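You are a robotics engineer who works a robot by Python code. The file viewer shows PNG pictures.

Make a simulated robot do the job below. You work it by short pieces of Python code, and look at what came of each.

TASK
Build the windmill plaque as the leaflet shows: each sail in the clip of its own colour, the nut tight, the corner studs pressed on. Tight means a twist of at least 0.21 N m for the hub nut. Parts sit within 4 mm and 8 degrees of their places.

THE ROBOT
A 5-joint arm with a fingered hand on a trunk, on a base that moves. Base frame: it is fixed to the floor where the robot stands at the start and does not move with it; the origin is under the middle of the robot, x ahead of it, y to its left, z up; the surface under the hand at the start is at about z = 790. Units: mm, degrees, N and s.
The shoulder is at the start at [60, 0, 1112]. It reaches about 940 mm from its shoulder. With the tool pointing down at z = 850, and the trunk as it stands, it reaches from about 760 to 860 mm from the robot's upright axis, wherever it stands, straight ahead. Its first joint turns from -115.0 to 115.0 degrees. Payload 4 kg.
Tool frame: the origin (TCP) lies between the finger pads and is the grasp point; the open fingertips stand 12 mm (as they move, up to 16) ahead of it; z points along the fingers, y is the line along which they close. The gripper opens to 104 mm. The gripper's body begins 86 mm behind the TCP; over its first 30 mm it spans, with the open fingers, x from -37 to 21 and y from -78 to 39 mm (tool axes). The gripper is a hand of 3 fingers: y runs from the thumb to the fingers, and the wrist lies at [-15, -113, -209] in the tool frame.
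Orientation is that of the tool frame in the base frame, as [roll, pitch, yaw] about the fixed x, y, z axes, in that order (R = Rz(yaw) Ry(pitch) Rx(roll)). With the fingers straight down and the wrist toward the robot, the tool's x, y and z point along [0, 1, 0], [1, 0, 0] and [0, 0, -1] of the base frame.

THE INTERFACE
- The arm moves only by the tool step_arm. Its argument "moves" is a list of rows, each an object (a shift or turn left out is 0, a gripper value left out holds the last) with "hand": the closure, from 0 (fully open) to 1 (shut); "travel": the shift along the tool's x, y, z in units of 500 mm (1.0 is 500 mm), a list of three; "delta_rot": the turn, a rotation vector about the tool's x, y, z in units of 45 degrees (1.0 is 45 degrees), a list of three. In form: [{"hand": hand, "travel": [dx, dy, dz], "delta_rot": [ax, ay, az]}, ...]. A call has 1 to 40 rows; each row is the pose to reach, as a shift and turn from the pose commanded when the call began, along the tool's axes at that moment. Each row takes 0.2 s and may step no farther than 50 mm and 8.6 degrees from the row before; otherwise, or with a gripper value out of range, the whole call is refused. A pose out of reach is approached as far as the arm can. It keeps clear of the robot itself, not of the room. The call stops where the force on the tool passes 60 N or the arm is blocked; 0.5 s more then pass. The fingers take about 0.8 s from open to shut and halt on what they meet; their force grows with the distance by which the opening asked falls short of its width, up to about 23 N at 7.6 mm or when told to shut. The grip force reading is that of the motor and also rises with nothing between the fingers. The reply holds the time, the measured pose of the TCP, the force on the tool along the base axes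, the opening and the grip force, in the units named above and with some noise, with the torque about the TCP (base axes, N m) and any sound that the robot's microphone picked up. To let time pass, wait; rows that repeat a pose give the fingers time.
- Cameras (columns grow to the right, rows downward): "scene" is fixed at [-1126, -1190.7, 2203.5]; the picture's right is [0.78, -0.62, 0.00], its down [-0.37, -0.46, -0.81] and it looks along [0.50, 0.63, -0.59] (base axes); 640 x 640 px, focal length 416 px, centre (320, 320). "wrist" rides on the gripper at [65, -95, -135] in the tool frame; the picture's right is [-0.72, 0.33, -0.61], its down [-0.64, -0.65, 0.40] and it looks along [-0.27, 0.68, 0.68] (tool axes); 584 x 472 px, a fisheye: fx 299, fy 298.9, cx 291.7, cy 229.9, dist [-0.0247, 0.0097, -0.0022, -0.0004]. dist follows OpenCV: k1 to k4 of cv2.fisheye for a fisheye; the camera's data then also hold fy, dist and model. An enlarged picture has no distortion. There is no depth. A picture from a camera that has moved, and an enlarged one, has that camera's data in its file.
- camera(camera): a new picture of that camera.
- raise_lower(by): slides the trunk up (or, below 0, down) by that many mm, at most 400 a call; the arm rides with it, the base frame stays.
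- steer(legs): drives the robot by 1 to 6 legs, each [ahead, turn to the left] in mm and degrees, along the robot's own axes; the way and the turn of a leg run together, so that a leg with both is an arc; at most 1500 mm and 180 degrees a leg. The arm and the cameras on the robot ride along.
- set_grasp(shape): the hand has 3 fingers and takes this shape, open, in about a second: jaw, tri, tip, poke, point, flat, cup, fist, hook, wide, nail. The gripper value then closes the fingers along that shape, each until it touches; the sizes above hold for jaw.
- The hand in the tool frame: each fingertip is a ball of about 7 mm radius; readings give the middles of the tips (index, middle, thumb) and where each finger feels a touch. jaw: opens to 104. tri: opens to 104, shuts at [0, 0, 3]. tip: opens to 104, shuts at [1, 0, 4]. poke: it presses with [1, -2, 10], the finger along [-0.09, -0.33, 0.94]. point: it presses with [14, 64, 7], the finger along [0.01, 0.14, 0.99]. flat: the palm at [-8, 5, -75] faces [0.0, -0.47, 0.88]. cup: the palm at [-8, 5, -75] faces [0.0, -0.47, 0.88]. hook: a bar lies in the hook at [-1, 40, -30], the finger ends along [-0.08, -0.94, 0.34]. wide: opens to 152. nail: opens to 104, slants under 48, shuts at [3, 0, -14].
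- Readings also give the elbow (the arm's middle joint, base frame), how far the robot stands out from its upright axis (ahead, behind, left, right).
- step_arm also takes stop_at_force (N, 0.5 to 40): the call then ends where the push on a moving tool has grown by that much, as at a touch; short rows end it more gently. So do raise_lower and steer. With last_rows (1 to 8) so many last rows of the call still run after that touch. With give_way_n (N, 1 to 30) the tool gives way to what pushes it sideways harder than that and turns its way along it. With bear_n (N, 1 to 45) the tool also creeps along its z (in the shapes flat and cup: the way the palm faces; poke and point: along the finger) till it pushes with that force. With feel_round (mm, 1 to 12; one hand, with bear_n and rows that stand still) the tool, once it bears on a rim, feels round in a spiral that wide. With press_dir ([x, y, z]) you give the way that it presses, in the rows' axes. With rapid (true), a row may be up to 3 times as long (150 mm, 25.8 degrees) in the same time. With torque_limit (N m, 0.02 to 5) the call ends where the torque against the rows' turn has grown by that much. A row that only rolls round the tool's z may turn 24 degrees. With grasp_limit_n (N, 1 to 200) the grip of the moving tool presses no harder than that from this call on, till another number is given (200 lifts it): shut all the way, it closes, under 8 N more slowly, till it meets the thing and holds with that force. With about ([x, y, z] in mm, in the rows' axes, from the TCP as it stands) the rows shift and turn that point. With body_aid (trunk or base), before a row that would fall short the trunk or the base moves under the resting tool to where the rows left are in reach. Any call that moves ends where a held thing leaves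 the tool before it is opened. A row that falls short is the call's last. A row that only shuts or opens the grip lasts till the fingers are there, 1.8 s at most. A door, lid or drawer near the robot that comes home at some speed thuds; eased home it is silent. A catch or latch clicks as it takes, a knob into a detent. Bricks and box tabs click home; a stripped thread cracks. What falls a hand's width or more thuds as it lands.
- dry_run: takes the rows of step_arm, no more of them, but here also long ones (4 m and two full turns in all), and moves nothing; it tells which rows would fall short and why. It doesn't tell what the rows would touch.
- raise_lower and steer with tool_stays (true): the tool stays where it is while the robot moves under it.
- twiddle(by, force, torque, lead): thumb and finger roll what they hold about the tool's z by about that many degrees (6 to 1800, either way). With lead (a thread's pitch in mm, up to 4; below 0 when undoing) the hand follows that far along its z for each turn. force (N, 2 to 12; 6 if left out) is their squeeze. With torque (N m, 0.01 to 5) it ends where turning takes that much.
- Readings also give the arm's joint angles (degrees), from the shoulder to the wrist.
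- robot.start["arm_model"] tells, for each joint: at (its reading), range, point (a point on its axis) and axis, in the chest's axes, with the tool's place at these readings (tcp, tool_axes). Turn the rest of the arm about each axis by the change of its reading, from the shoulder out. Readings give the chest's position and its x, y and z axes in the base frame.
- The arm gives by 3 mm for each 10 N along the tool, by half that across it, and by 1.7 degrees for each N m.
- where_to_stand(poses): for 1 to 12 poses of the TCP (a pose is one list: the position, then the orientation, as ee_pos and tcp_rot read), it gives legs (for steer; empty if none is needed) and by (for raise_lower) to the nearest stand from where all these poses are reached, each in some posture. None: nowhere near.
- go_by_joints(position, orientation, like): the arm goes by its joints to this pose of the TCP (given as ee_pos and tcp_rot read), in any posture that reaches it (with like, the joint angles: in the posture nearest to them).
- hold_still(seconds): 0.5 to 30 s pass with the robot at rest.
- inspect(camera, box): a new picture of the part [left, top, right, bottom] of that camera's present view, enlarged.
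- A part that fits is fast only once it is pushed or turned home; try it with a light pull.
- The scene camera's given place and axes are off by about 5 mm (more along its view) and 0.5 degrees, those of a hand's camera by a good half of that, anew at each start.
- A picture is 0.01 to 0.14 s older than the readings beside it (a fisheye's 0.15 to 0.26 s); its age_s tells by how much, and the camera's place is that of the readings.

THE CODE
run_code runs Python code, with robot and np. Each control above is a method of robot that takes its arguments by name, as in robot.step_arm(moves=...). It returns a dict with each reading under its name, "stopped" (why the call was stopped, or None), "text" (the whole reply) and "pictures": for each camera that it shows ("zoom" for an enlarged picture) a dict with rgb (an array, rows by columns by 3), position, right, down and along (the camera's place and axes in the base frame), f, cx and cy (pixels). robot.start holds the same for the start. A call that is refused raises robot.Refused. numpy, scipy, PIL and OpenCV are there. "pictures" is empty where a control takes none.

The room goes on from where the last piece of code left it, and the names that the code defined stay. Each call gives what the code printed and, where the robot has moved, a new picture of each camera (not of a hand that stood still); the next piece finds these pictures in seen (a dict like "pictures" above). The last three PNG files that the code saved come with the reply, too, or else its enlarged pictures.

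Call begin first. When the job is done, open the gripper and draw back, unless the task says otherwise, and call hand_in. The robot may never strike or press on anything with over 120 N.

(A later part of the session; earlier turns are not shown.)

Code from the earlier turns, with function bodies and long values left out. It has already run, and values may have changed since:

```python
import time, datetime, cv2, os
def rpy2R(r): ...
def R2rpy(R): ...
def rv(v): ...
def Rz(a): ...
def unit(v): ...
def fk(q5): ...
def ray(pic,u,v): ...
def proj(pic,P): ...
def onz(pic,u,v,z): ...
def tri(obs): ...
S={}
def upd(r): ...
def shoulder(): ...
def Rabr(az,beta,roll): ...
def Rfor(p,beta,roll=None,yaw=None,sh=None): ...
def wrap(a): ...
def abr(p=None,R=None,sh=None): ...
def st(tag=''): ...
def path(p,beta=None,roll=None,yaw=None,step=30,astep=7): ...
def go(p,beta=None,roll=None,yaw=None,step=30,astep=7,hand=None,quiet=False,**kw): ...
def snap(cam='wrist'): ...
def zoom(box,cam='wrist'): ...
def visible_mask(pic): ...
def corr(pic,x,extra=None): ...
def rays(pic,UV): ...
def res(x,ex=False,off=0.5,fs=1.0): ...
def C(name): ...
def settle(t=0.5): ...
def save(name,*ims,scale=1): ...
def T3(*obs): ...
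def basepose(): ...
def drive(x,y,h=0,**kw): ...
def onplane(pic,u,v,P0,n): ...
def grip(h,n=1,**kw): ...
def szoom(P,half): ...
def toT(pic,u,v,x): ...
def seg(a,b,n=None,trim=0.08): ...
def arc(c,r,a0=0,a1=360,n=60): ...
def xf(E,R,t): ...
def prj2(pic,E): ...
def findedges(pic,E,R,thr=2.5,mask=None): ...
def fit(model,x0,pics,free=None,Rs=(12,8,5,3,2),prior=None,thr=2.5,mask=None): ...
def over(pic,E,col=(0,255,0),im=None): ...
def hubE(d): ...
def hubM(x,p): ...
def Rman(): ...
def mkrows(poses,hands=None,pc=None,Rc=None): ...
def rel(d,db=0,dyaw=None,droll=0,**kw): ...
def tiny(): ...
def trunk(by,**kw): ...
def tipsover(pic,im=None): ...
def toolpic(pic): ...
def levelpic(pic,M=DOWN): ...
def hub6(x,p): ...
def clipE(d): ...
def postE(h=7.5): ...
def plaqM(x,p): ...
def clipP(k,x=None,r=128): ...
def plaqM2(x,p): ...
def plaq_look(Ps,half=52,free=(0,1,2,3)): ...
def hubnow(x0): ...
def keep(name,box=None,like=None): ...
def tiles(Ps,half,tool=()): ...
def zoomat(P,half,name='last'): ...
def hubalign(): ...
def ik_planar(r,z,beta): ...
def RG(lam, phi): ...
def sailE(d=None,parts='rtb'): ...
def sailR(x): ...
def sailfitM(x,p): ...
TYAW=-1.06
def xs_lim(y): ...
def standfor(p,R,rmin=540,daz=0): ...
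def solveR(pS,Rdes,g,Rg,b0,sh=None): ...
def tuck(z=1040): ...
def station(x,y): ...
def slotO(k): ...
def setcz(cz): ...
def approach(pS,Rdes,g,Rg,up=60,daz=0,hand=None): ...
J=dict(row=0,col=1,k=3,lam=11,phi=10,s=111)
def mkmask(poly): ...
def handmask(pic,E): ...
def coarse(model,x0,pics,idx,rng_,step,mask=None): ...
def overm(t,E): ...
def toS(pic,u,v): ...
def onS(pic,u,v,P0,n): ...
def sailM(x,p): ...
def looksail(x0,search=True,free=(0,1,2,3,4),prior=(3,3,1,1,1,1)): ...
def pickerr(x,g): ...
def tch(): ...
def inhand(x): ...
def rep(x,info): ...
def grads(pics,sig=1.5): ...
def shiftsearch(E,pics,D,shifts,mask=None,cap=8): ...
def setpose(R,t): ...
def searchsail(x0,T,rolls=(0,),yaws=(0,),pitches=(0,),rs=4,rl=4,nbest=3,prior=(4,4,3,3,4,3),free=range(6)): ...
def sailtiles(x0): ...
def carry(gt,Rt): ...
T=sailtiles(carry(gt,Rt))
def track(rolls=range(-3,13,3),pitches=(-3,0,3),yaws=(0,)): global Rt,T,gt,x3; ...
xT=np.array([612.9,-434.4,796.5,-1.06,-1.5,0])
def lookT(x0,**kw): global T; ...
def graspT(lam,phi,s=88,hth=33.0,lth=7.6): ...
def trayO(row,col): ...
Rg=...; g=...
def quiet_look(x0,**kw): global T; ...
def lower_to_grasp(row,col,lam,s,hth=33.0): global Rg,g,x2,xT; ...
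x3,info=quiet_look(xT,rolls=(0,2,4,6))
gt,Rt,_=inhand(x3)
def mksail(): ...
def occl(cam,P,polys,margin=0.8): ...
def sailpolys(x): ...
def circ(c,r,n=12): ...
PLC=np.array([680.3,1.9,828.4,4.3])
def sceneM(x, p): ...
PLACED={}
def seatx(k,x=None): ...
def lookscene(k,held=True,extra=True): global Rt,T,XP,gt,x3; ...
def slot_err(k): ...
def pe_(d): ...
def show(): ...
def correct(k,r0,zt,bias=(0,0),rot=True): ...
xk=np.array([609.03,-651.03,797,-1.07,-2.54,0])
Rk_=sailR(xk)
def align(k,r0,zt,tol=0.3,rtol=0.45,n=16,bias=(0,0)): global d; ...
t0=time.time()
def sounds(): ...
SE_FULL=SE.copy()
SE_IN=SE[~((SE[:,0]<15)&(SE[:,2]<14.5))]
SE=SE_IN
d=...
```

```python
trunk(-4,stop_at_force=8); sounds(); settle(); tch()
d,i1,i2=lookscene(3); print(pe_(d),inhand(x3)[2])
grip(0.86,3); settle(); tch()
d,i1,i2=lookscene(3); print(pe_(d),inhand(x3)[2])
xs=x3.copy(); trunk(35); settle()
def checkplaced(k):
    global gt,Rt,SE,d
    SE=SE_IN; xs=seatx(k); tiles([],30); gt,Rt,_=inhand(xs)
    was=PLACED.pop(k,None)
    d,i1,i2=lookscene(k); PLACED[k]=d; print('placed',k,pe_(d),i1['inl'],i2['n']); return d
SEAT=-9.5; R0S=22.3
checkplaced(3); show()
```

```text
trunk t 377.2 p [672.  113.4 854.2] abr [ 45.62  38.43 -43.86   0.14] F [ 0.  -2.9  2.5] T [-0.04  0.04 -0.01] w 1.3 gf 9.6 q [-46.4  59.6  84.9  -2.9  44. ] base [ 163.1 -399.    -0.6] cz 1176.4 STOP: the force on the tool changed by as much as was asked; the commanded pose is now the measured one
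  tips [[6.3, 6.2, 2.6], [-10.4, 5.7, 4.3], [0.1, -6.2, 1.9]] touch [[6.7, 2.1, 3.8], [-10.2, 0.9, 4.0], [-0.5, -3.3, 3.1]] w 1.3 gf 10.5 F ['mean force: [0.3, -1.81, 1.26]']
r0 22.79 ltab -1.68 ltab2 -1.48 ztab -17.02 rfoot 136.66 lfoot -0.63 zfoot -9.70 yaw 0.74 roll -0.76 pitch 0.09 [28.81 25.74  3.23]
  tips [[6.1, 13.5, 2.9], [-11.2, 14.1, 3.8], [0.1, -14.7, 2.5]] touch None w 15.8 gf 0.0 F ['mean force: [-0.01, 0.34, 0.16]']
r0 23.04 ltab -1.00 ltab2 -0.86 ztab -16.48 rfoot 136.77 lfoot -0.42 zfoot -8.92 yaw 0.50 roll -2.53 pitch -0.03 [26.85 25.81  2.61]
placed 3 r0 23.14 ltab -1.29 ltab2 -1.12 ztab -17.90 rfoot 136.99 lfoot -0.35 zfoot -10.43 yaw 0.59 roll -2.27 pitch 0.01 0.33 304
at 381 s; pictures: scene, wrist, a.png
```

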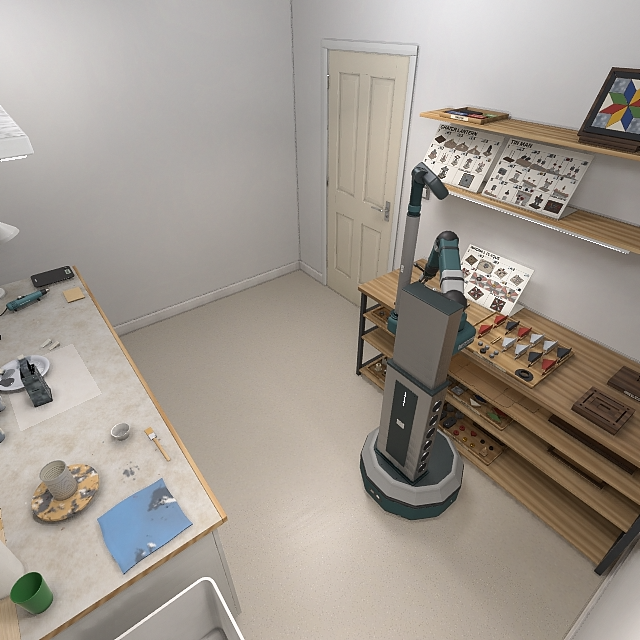

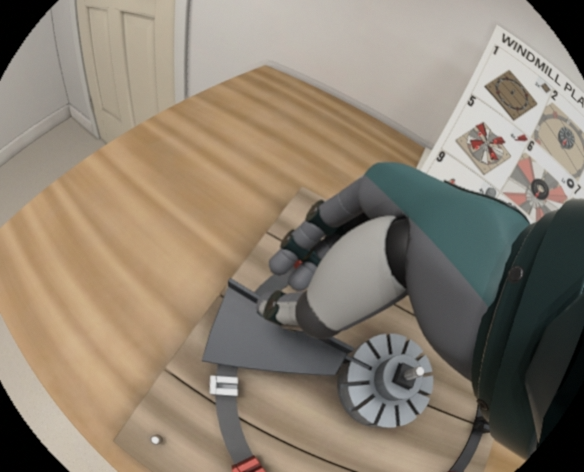

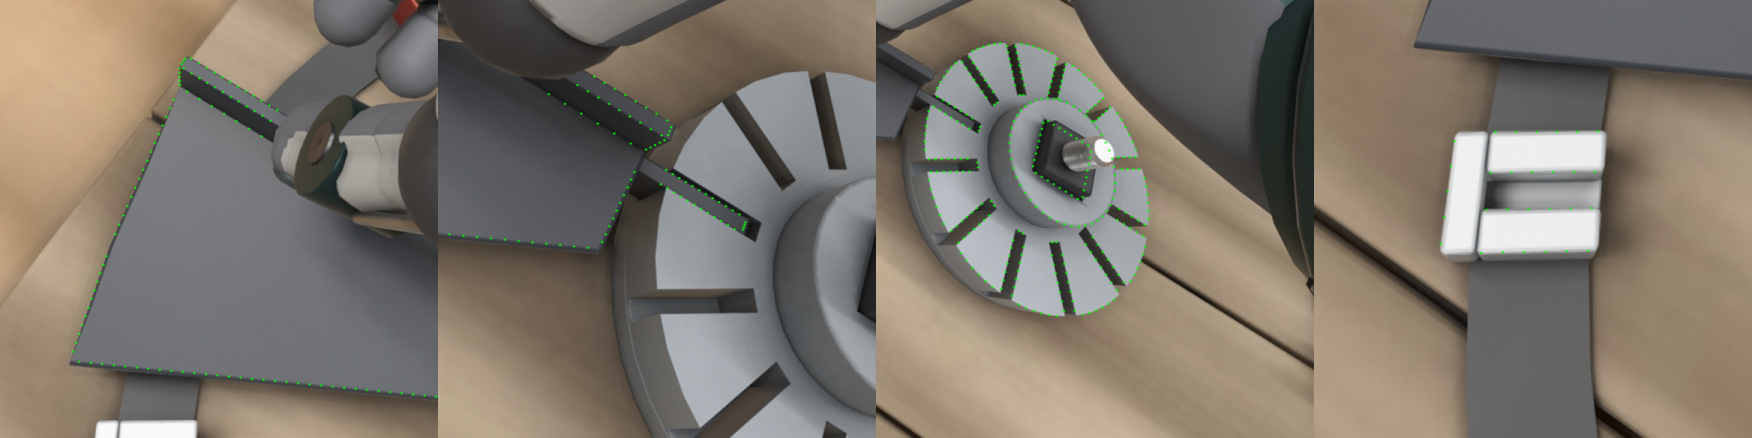

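```python
def slotO(k): th=PLC[3]+30*k; return PLC[:3]+Rz(th)@[22.2,0,SEAT],Rz(th)
def approach(pS,Rdes,g,Rg,up=60,daz=0,hand=None,sf=None):
    sf=sf or standfor(pS+Rdes@g,Rdes@Rg,daz=daz); print({k:np.round(v,1).tolist() for k,v in sf.items()})
    tuck(); station(*sf['base'])
    cz=sf['cz']+up
    if S['p'][2]+(cz-S['cp'][2])<1000: go([S['p'][0],S['p'][1],1000-(cz-S['cp'][2])],quiet=True)
    setcz(cz)
    p,b,r,pe=solveR(pS+[0,0,up],Rdes,g,Rg,sf['beta']); print('target',p,np.array([b,r,pe]))
    sh=shoulder(); v=(p-sh)[:2]; mid=np.r_[sh[:2]+unit(v)*min(np.linalg.norm(v),520 if b>0 else 420),max(S['p'][2],1000)]
    for q,kw in ((mid,dict(hand=hand)),(np.r_[p[:2],max(p[2]+60,955)],{}),(p,dict(stop_at_force=5))):
        dr=robot.dry_run(moves=mkrows(path(q,b,r)[-1:]))['text']
        if 'every row' not in dr: print('DRY',dr[:300])
        go(q,b,r,quiet=True,**kw)
        if S['r']['stopped']: raise RuntimeError('stopped')
    settle()
    if np.linalg.norm(S['p']-p)>8: st(); raise RuntimeError('off target')
    return sf
def pick(row,col,phi,s=88,lam=28,hth=33.0):
    global g,Rg,SE,gt,Rt,x3
    SE=SE_FULL; J['phi']=phi; g,Rg=graspT(lam,phi,s,hth)
    approach(trayO(row,col),Rz(TYAW),g,Rg,up=45,hand=0.87)
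    e=lower_to_grasp(row,col,lam,s,hth)
    if S['r'].get('touch') or abs(e[2])>1.5 or abs(e[1])>1.5: raise RuntimeError('check before closing')
    close_and_lift()
def close_and_lift():
    global gt,Rt,x3
    grip(1.0,1,grasp_limit_n=10); grip(1.0,3); settle(); tch()
    t=S['r'].get('touch')
    if not t or any(a is None for a in t): raise RuntimeError('not three contacts')
    x3,info=quiet_look(xT,rolls=(0,2,4),nbest=2); gt,Rt,_=inhand(x3)
    trunk(20); settle(); track(rolls=(-2,0,2,5),pitches=(-3,0),yaws=(-1,0,1))
    if x3[2]<810: raise RuntimeError('sail did not come up')
    trunk(70)
def hover(k,daz=0,sf=None):
    global d,SE
    SE=SE_FULL; o,R=slotO(k); J['k']=k
    approach(o+R@[2,0,0],R,gt,Rt,up=48,daz=daz,sf=sf)
    track(rolls=(-3,0,3),pitches=(-3,0,3),yaws=(-2,0,2))
    d,i1,i2=lookscene(k); print(pe_(d),i1['inl'],i2,XP)
pick(1,1,33); hover(0); show()
```

```text
{'az': -45.4, 'beta': 42.2, 'r': 661.6, 'base': [177.2, 114.5], 'cz': 1150, 'q': [80.9, 41.0, 15.8]}
station [177.2  114.46] [174.1  113.9   -0.36] 
target [ 835.33 -438.19  875.82] [ 42.32 -54.27   0.13]
DRY would fall short: row 1 (row 1: joint 3 at its end (1 is at the shoulder); short by 375.0 mm and 51.0 degrees; another posture of the arm reaches the last pose; with body_aid the robot looks for a place from which the rows are in reach)
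fingertips at the last pose, as now bent (base frame): [[625.0,
DRY would fall short: row 1 (row 1: the arm can't take that pose from this posture; short by 551.0 mm and 43.0 degrees; another posture of the arm reaches the last pose; with body_aid the robot looks for a place from which the rows are in reach)
fingertips at the last pose, as now bent (base frame): [[8
seen [ 752.45 -434.16  802.46   -1.16   -2.96    0.07] {'n': 540, 'inl': 0.17, 'med': 0.22, 'sc': 775}
phi 33.728827769225376 pe 0.0009778091537789464 b,r 42.750469912501366 -54.88702178857811
e [ -1.37  -1.49 -30.11] {'n': 540, 'inl': 0.14, 'med': 0.31, 'sc': 672}
Traceback (most recent call last):
  File "code63", line 41, in <module>
    pick(1,1,33); hover(0); show()
    ~~~~^^^^^^^^
  File "code63", line 23, in pick
    e=lower_to_grasp(row,col,lam,s,hth)
  File "code55", line 18, in lower_to_grasp
    if info['inl']<0.18: raise RuntimeError('bad fit')
                         ^^^^^^^^^^^^^^^^^^^^^^^^^^^^^
RuntimeError: bad fit
at 417 s; pictures: scene, wrist, 872_zoom.png, 876_zoom.png, 877_zoom.png
```

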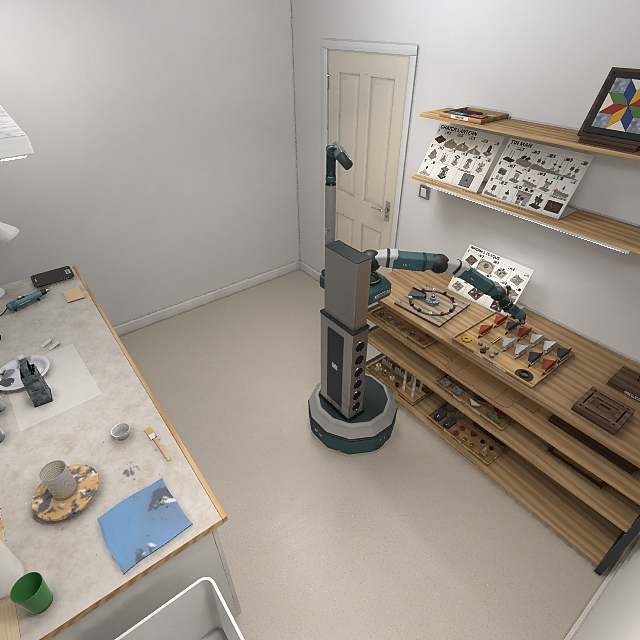

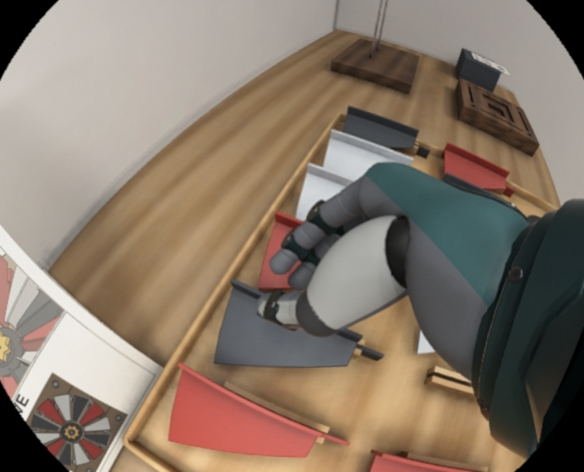

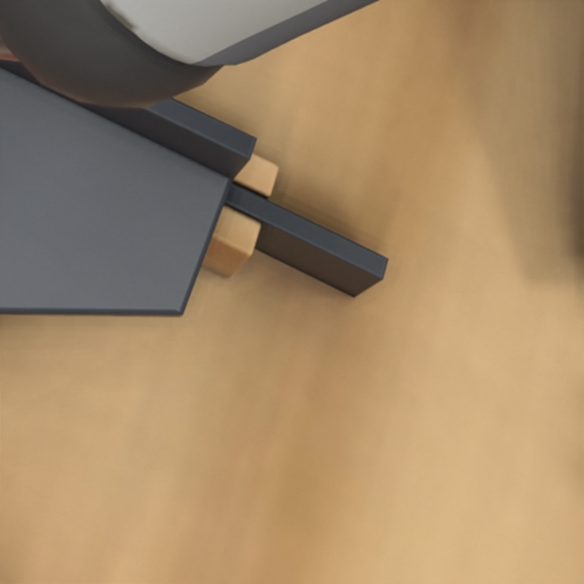

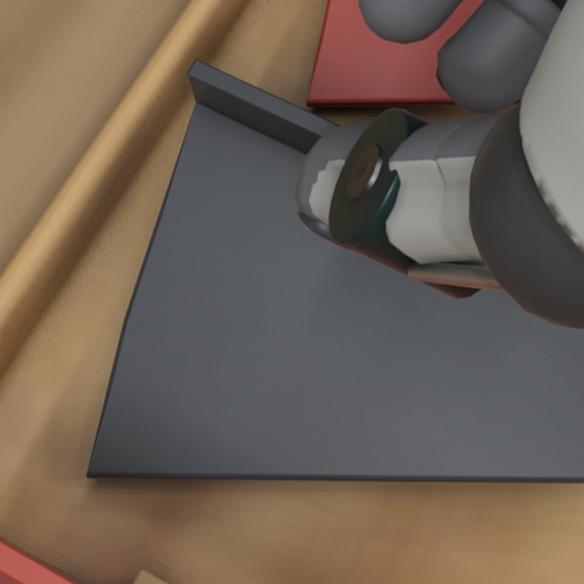

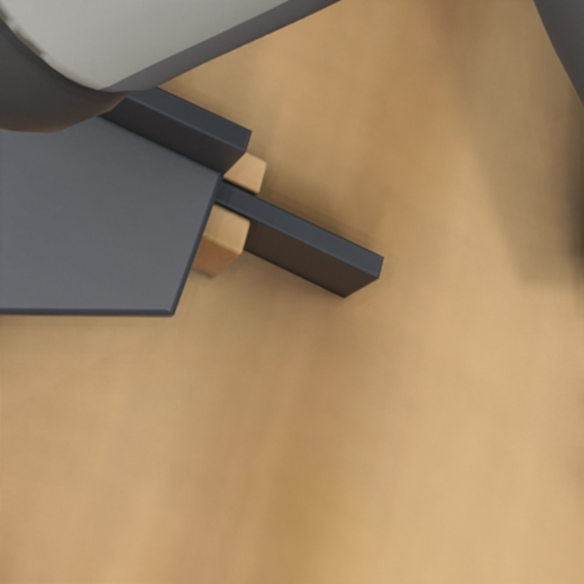

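```python
x2,info=quiet_look(xT,rolls=(0,),rs=16,rl=6,prior=(4,4,1,1,1,0.3)); print(x2,info,x2[:3]-trayO(1,1))
save('a.png',*[overm(t,sailM(x2,t)) for t in T],scale=0.75)
```

```text
[ 756.77 -436.04  796.99   -1.35   -2.65   -0.02] {'n': 540, 'inl': 0.31, 'med': 0.39, 'sc': 1471} [ 8.53 -0.49  0.59]
at 417 s; pictures: a.png
```

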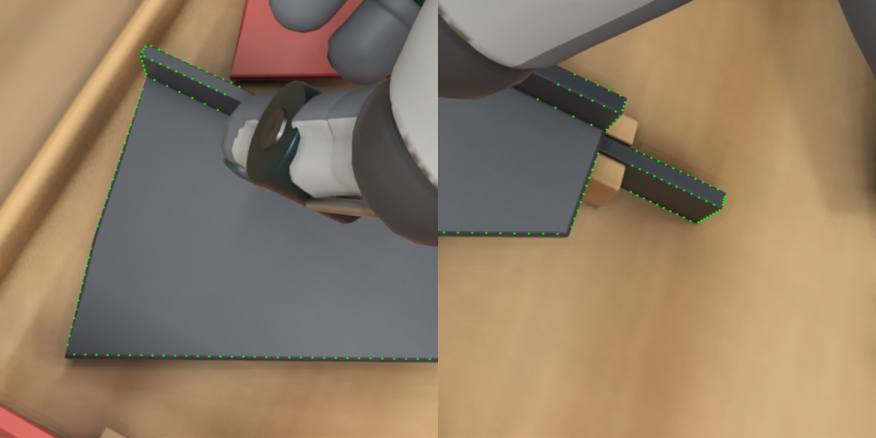

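```python
def trayO(row,col):
    return np.array([607.5,-722.6,796.5])+Rz(TYAW)@np.array([144.0*row,72.4*(5-col),0])
def approach(pS,Rdes,g,Rg,up=60,daz=0,hand=None,sf=None):
    sf=sf or standfor(pS+Rdes@g,Rdes@Rg,daz=daz); print({k:np.round(v,1).tolist() for k,v in sf.items()})
    tuck(); station(*sf['base'])
    cz=sf['cz']+up
    if S['p'][2]+(cz-S['cp'][2])<1000: go([S['p'][0],S['p'][1],1000-(cz-S['cp'][2])],quiet=True)
    setcz(cz)
    p,b,r,pe=solveR(pS+[0,0,up],Rdes,g,Rg,sf['beta']); print('target',p,np.array([b,r,pe]))
    sh=shoulder(); v=(p-sh)[:2]; mid=np.r_[sh[:2]+unit(v)*min(np.linalg.norm(v),520 if b>0 else 420),max(S['p'][2],1000)]
    for q,kw in ((mid,dict(hand=hand)),(np.r_[p[:2],max(p[2]+60,955)],{}),(p,dict(stop_at_force=5))):
        go(q,b,r,quiet=True,**kw)
        if S['r']['stopped'] or np.linalg.norm(S['p']-q)>15: st(); raise RuntimeError('stopped or short')
    settle()
    return sf
tiny()
e=lower_to_grasp(1,1,28,88)
if S['r'].get('touch') or abs(e[2])>1.5 or abs(e[1])>1.5: raise RuntimeError('check before closing')
close_and_lift()
hover(0); show()
```

```text
seen [ 756.73 -435.98  797.09   -1.38   -2.67   -0.01] {'n': 540, 'inl': 0.3, 'med': 0.38, 'sc': 1468}
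phi 34.151744702637444 pe 0.0005692967694629568 b,r 43.056434506863994 -55.31503482691095
e [  0.18   0.12 -27.22] {'n': 540, 'inl': 0.26, 'med': 0.39, 'sc': 1384}
e [ 0.41 -0.15 -0.4 ]
sail [ 756.01 -435.95  795.67   -1.34   -2.71    0.07] {'n': 540, 'inl': 0.31, 'med': 0.34, 'sc': 1494} | tcp in sail [86.76 -1.3  34.67] lam,phi,yaw [24.97 33.88 -1.57]
   tips in sail [[94.6, -14.1, 33.4], [80.8, -14.1, 22.9], [86.9, 13.6, 35.2]]
  tips [[6.1, 13.5, 2.9], [-11.2, 14.1, 3.8], [0.1, -14.7, 2.5]] touch None w 14.5 gf 0.0 F ['mean force: [0.11, 0.06, 0.08]']
  tips [[5.0, 6.6, 3.9], [-11.7, 6.6, 3.9], [1.1, -7.0, 3.4]] touch [[5.1, 2.7, 5.9], [-12.6, 2.4, 4.9], [0.2, -2.7, 3.1]] w 0.0 gf 10.1 F ['mean force: [0.72, -0.49, 0.47]']
sail [ 756.56 -437.58  814.08   -0.13    0.79   -0.61] {'n': 540, 'inl': 0.29, 'med': 0.47, 'sc': 1368} | tcp in sail [87.17 -0.15 35.93] lam,phi,yaw [29.13 33.28 -0.28]
   tips in sail [[94.4, -5.0, 35.7], [80.5, -6.1, 26.4], [89.4, 7.2, 34.5]]
{'az': -41.4, 'beta': 43.1, 'r': 540, 'base': [186.0, 441.4], 'cz': 1150, 'q': [57.3, 87.6, -8.1]}
station [185.99 441.43] [184.5  440.2   -0.42] 
target [791.27  10.1  903.05] [ 43.2  -53.59   0.15]
sail [706.64   7.16 866.15   2.5    0.87  -0.39] {'n': 540, 'inl': 0.3, 'med': 0.22, 'sc': 1429} | tcp in sail [86.05  0.37 34.99] lam,phi,yaw [29.95 33.06  1.84]
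   tips in sail [[94.1, -5.7, 34.0], [79.1, -5.9, 26.0], [87.2, 6.9, 33.0]]
r0 23.83 ltab 2.31 ltab2 1.76 ztab 30.88 rfoot 138.28 lfoot -1.57 zfoot 38.90 yaw -1.96 roll 0.87 pitch -0.26 0.29 {'n': 276, 'inl': 0.2, 'med': 0.16, 'clips': [1]} [682.62   2.95 827.81   4.41   0.5    0.11  -0.    -0.12]
at 456 s; pictures: scene, wrist, n.png, a.png
```

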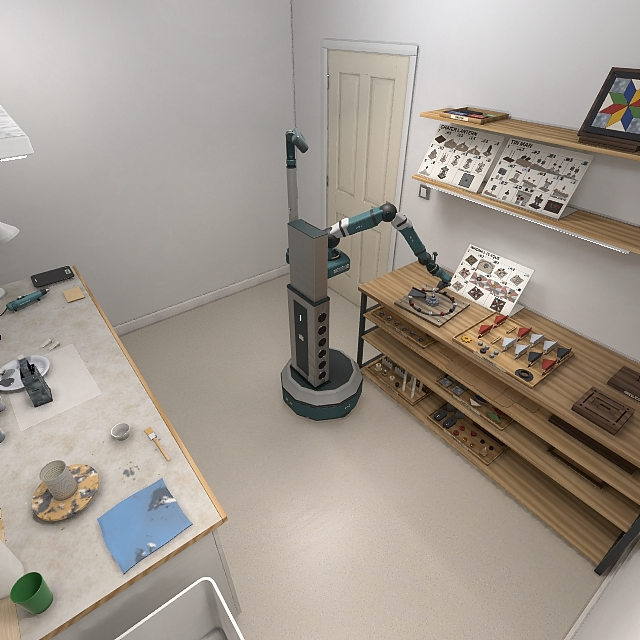

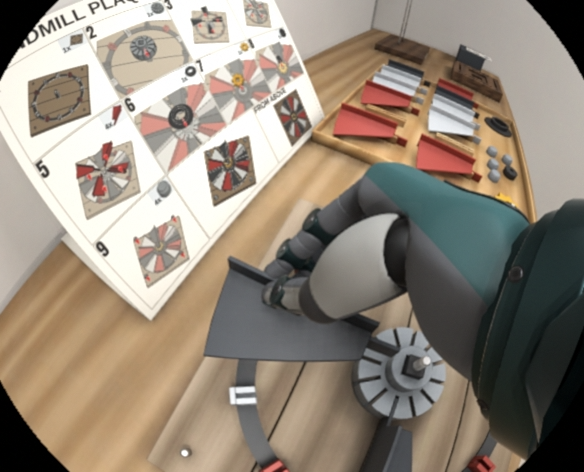

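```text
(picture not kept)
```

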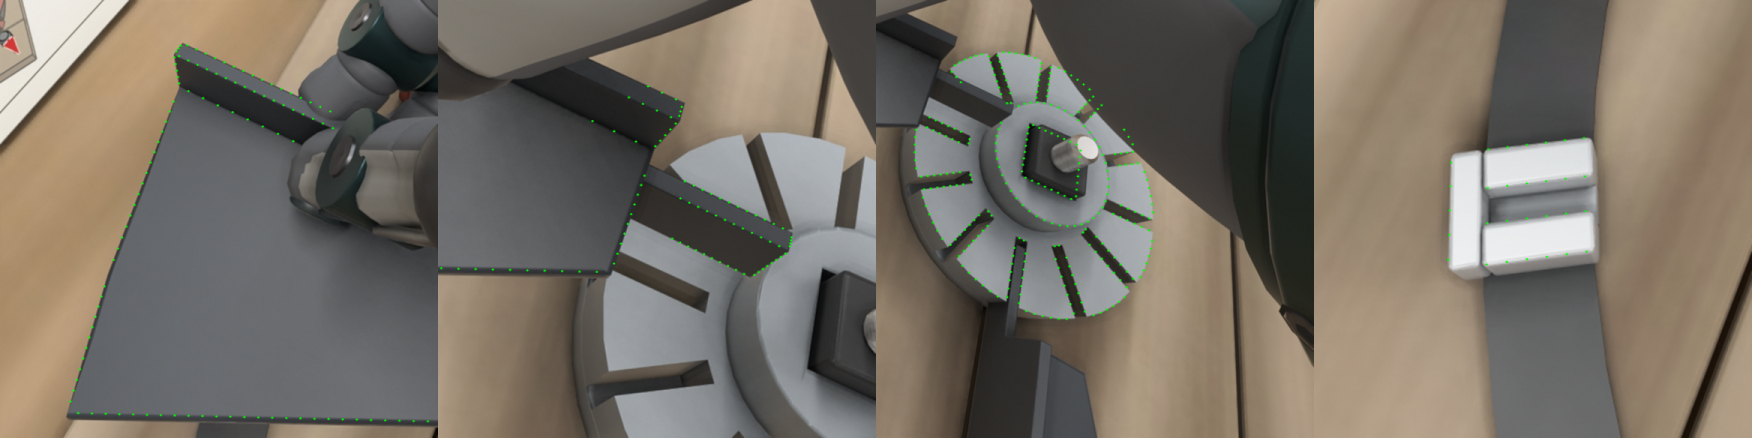

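```python
BIAS=(-0.3,-0.05)
def align(k,r0=22.2,zt=2.5,tol=0.35,rtol=0.55,n=22,bias=BIAS):
    global d
    for i in range(n):
        if max(abs(d['ltab']-bias[0]),abs(d['ltab2']-bias[0]))<tol and abs(d['lfoot']-bias[1])<tol+0.15 and abs(d['r0']-r0)<rtol and abs(d['roll'])<1.2 and abs(d['ztab']-zt)<1.5:
            print('aligned after',i,pe_(d)); return True
        z=zt if abs(d['ztab']-zt)<8 else zt+3
        if abs(d['lfoot']-bias[1]-d['ltab']+bias[0])>0.5 or abs(d['roll'])>0.9: correct(k,r0,z,bias)
        else:
            v=Rz(XP[3]+30*k)@[r0-d['r0'],(bias[0]-d['ltab'])*0.7+(bias[1]-d['lfoot'])*0.3,z-d['ztab']]
            rel(v,stop_at_force=4); settle()
        d,i1,i2=lookscene(k)
        if i1['inl']<0.17 or i2['n']<90 or d['zfoot']<0.5 or abs(d['pitch'])>5: print(pe_(d),i1,i2); show(); raise RuntimeError('bad fit or attitude')
    print('not aligned',pe_(d)); return False
def insert(k):
    global d,SE
    SE=SE_FULL
    if not align(k): show(); raise RuntimeError('align')
    SE=SE_IN
    for i in range(8):
        trunk(-5 if i<2 else -4,stop_at_force=2.5 if i<3 else 4); s_=S['r']['stopped']; sounds(); settle()
        d,i1,i2=lookscene(k); print('  ',pe_(d),'F',S['F'],i1['inl'])
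        if d['zfoot']<-8.3 and d['ztab']<-14.5: break
        if (i==0 and d['ztab']>-0.8) or (s_ and d['zfoot']>-7) or abs(d['pitch'])>5: show(); raise RuntimeError('caught')
    else: show(); raise RuntimeError('not seated')
    seat(k)
def seat(k):
    trunk(-3,stop_at_force=5); sounds(); settle()
    grip(0.87,3); settle(); tch(); trunk(35); settle()
    checkplaced(k); show()
_st=st
def st(tag=''):
    r=S['r']
    if r['stopped'] and 'as much as was asked' in r['stopped']: print('  (force stop)',tag,S['p'],S['F']); return
    _st(tag)
insert(0)
```

```text
aligned after 2 r0 21.67 ltab -0.43 ltab2 -0.39 ztab 2.66 rfoot 136.05 lfoot 0.07 zfoot 7.93 yaw 0.18 roll -0.40 pitch 1.12
   r0 22.31 ltab -1.13 ltab2 -0.99 ztab -3.47 rfoot 136.67 lfoot -0.43 zfoot 2.53 yaw 0.33 roll 0.20 pitch 0.75 F [0.  0.2 0.3] 0.3
   r0 21.59 ltab -0.40 ltab2 -0.37 ztab -6.81 rfoot 136.09 lfoot -0.32 zfoot -1.83 yaw 0.05 roll -0.20 pitch 1.27 F [ 0.6 -0.4 -0.8] 0.29
   r0 21.79 ltab -0.66 ltab2 -0.61 ztab -11.51 rfoot 135.78 lfoot -0.70 zfoot -6.46 yaw 0.04 roll -0.05 pitch 1.23 F [0.6 0.1 0.6] 0.31
  (force stop) trunk [790.6  11.9 855.3] [0.  0.3 0.2]
   r0 21.99 ltab -0.76 ltab2 -0.68 ztab -15.10 rfoot 135.98 lfoot -0.75 zfoot -9.03 yaw 0.05 roll -0.73 pitch 0.72 F [-0.4  0.8  0.3] 0.27
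  (force stop) trunk [790.4  12.  855.4] [0.5 0.3 1.5]
  tips [[5.3, 14.2, 4.0], [-11.6, 13.4, 4.0], [0.4, -14.0, 2.4]] touch None w 11.7 gf 0.2 F ['mean force: [-0.03, 0.13, 0.09]']
placed 0 r0 22.08 ltab -1.15 ltab2 -1.00 ztab -17.10 rfoot 136.69 lfoot -0.36 zfoot -9.42 yaw 0.37 roll -2.70 pitch -0.09 0.32 290
at 470 s; pictures: scene, wrist, a.png
```

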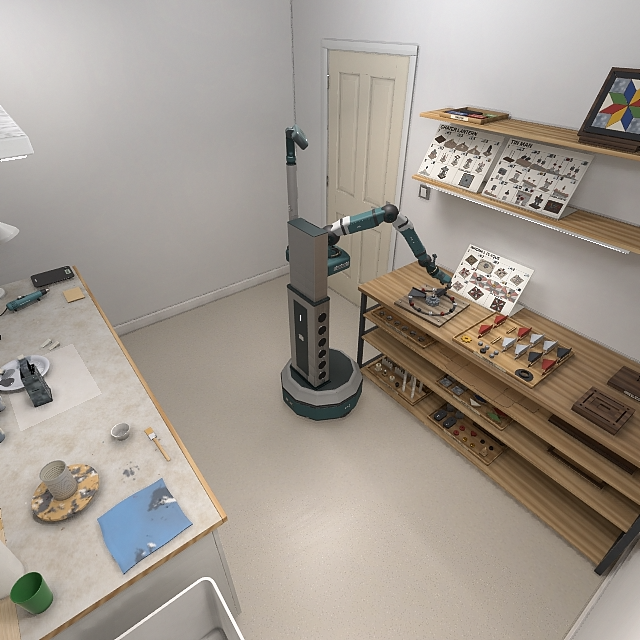

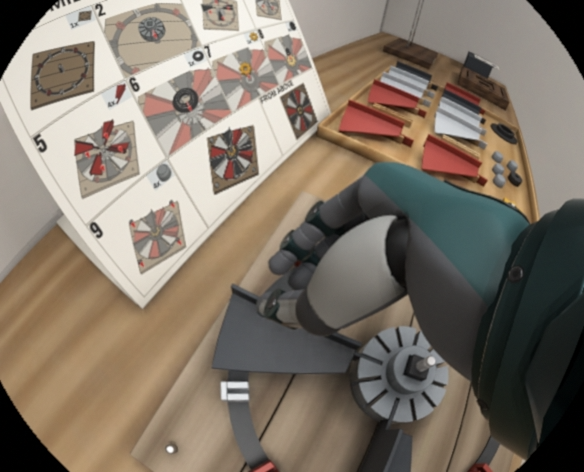

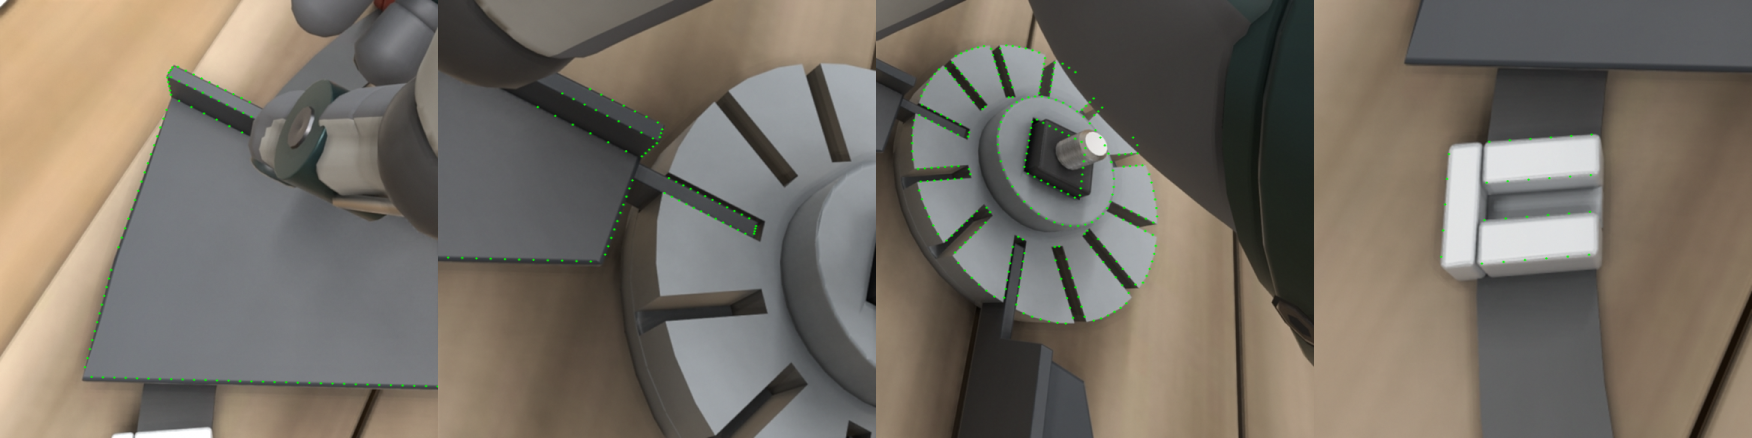

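```python
BIAS=(-0.45,-0.2); align.__defaults__=(22.2,2.5,0.35,0.55,22,BIAS)
pick(1,5,35); hover(6); show()
```

```text
{'az': -43.9, 'beta': 43.7, 'r': 652.7, 'base': [168.6, -193.5], 'cz': 1150, 'q': [79.1, 45.7, 11.5]}
station [ 168.58 -193.46] [ 168.7  -194.8    -1.28] 
target [ 838.52 -727.91  875.92] [ 43.78 -56.3    0.14]
seen [ 752.12 -724.04  795.84   -1.27   -2.53    0.26] {'n': 540, 'inl': 0.33, 'med': 0.24, 'sc': 1597}
phi 35.653332948820996 pe 0.0009836617217457134 b,r 44.156658166880526 -56.79768792796664
e [ -1.19   1.05 -28.25] {'n': 540, 'inl': 0.23, 'med': 0.48, 'sc': 1242}
e [  0.34  -0.83 -28.83] {'n': 540, 'inl': 0.28, 'med': 0.23, 'sc': 1396}
e [  0.33  -0.82 -28.83] {'n': 540, 'inl': 0.28, 'med': 0.24, 'sc': 1397}
e [  0.11   1.24 -28.34] {'n': 540, 'inl': 0.26, 'med': 0.17, 'sc': 1400}
e [-1.22  0.34 -0.75]
sail [ 752.49 -723.72  794.94   -0.61   -2.42   -1.03] {'n': 540, 'inl': 0.27, 'med': 0.25, 'sc': 1290} | tcp in sail [88.51 -1.69 33.29] lam,phi,yaw [25.49 34.61 -1.78]
   tips in sail [[96.3, -15.1, 30.7], [82.9, -14.2, 21.6], [89.0, 12.5, 33.9]]
  tips [[5.3, 14.2, 4.0], [-11.0, 13.8, 4.0], [0.4, -14.0, 2.4]] touch None w 12.6 gf 0.0 F ['mean force: [0.07, 0.13, 0.01]']
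  tips [[5.0, 6.1, 3.9], [-11.3, 5.8, 4.4], [0.4, -7.5, 3.2]] touch [[5.4, 1.2, 5.0], [-11.0, 0.9, 5.4], [-0.5, -3.3, 3.6]] w 0.2 gf 9.6 F ['mean force: [0.04, 0.43, 0.14]']
sail [ 750.65 -724.49  814.46    0.16   -1.47   -1.64] {'n': 540, 'inl': 0.28, 'med': 0.29, 'sc': 1221} | tcp in sail [88.98 -1.74 32.74] lam,phi,yaw [26.75 34.08 -1.91]
   tips in sail [[97.0, -7.1, 32.4], [82.5, -6.4, 22.0], [90.6, 6.2, 31.5]]
{'az': -39.6, 'beta': -42.3, 'r': 605.7, 'base': [182.8, 312.6], 'cz': 1250, 'q': [80.5, 57.6, 84.2]}
station [182.75 312.59] [180.8  315.1    1.04] 
target [567.09  -4.87 899.03] [-42.02 124.05  -0.39]
sail [ 655.84    1.07  863.43 -174.58    3.39    0.46] {'n': 540, 'inl': 0.3, 'med': 0.19, 'sc': 1329} | tcp in sail [87.03 -0.02 35.52] lam,phi,yaw [30.93 34.12 -0.63]
   tips in sail [[94.4, -5.8, 34.6], [81.1, -5.4, 26.1], [89.0, 6.4, 34.5]]
r0 23.75 ltab -1.65 ltab2 -1.34 ztab 28.47 rfoot 137.62 lfoot 1.30 zfoot 35.00 yaw 1.13 roll 3.31 pitch 0.49 0.31 {'n': 276, 'inl': 0.2, 'med': 0.18, 'clips': [7]} [679.59   1.8  827.7    4.25   0.16  -0.65  -0.01   0.1 ]
at 547 s; pictures: scene, wrist, a.png
```

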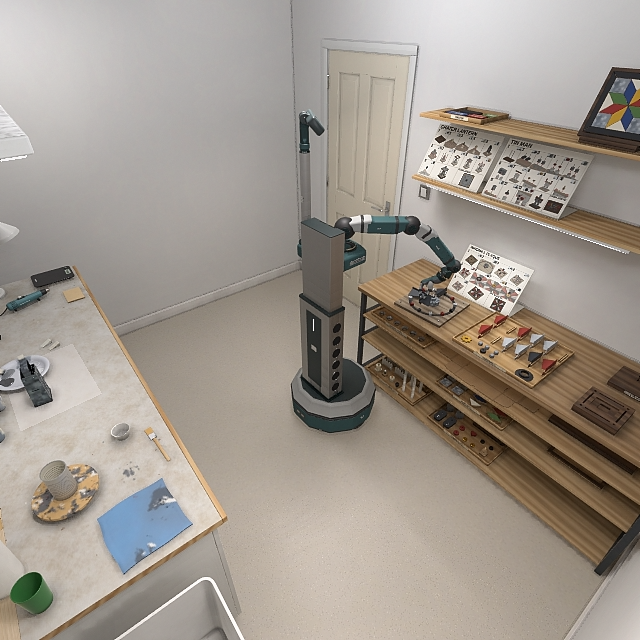

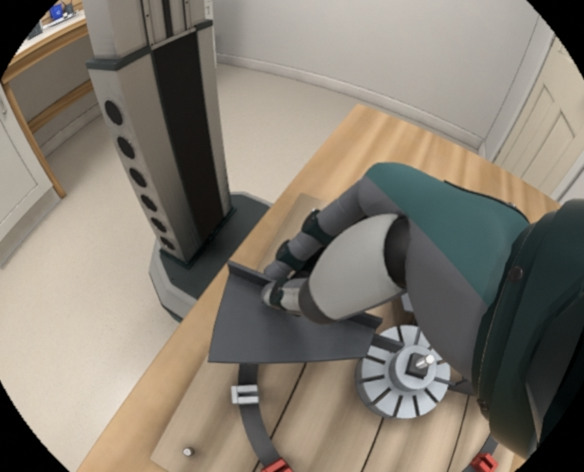

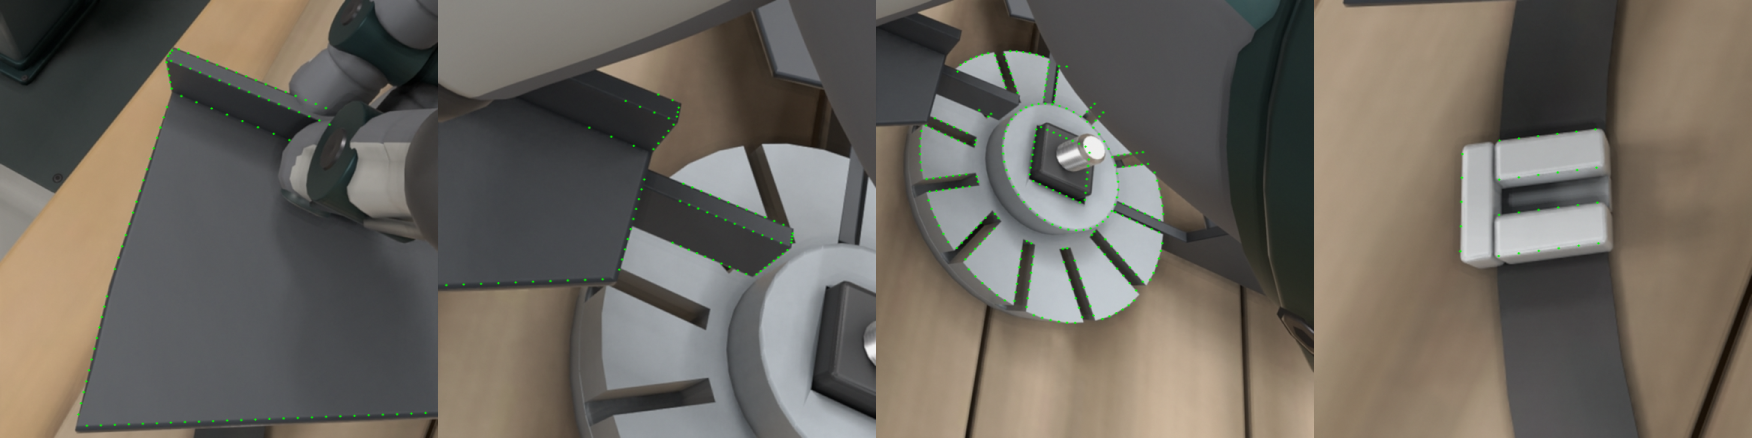

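```python
def leftover(k):
    o,R=slotO(k); return -solveR(o,R,gt,Rt,abr()[1])[3]
def place(k,**kw):
    for i in range(3):
        pe=leftover(k); print('pitch left',pe)
        if -2.3<pe<3.5: break
        hover(k,**kw)
    else: raise RuntimeError('pitch')
    insert(k)
place(6)
```

```text
pitch left -5.592729340164616
{'az': -43.1, 'beta': -44.7, 'r': 639.7, 'base': [183.8, 349.3], 'cz': 1210, 'q': [81.6, 47.6, 95.6]}
station [183.78 349.32] [182.2  347.5   -0.74] 
target [569.4   -6.33 902.49] [-44.83 126.9    0.16]
sail [ 659.93    0.87  865.38 -175.12    0.61   -0.51] {'n': 540, 'inl': 0.3, 'med': 0.28, 'sc': 1409} | tcp in sail [87.88 -0.4  35.42] lam,phi,yaw [31.54 33.46 -0.44]
   tips in sail [[95.9, -6.3, 35.5], [81.8, -5.9, 26.1], [89.5, 6.5, 32.9]]
r0 20.13 ltab -1.37 ltab2 -1.19 ztab 28.76 rfoot 134.03 lfoot 0.74 zfoot 37.52 yaw 0.72 roll 0.69 pitch -0.64 0.3 {'n': 276, 'inl': 0.2, 'med': 0.18, 'clips': [7]} [679.97   1.73 828.92   4.24   0.13  -0.61  -0.     0.13]
pitch left -2.3299962500556974
{'az': -44.4, 'beta': -44.7, 'r': 648.6, 'base': [184.2, 363.6], 'cz': 1200, 'q': [82.1, 44.4, 98.2]}
station [184.18 363.64] [183.6  360.9   -1.09] 
target [568.84  -6.09 903.32] [-45.09 127.88   0.65]
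sail [ 662.63   -2.71  866.97 -177.19    1.32    0.21] {'n': 540, 'inl': 0.31, 'med': 0.3, 'sc': 1367} | tcp in sail [89.25 -0.35 36.66] lam,phi,yaw [33.2  34.08  2.03]
   tips in sail [[96.5, -6.6, 36.9], [82.6, -6.7, 27.4], [91.2, 5.6, 34.7]]
r0 18.94 ltab 2.66 ltab2 2.15 ztab 30.45 rfoot 132.85 lfoot 0.25 zfoot 37.31 yaw -1.59 roll 1.11 pitch 0.32 0.3 {'n': 276, 'inl': 0.2, 'med': 0.19, 'clips': [7]} [680.97   1.76 829.92   4.31   0.1   -0.72  -0.01   0.11]
pitch left 1.655174051874086
r0 22.46 ltab -0.05 ltab2 -0.22 ztab 3.33 rfoot 136.19 lfoot -1.60 zfoot -0.19 yaw -0.73 roll 0.33 pitch 5.54 {'n': 540, 'inl': 0.29, 'med': 0.2, 'sc': 1291} {'n': 235, 'inl': 0.17, 'med': 0.2, 'clips': [7]}
Traceback (most recent call last):
  File "code68", line 11, in <module>
    place(6)
    ~~~~~^^^
  File "code68", line 10, in place
    insert(k)
    ~~~~~~^^^
  File "code66", line 19, in insert
    if not align(k): show(); raise RuntimeError('align')
           ~~~~~^^^
  File "code66", line 14, in align
    if i1['inl']<0.17 or i2['n']<90 or d['zfoot']<0.5 or abs(d['pitch'])>5: print(pe_(d),i1,i2); show(); raise RuntimeError('bad fit or attitude')
                                                                                                         ^^^^^^^^^^^^^^^^^^^^^^^^^^^^^^^^^^^^^^^^^
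RuntimeError: bad fit or attitude
at 600 s; pictures: scene, wrist, a.png
```

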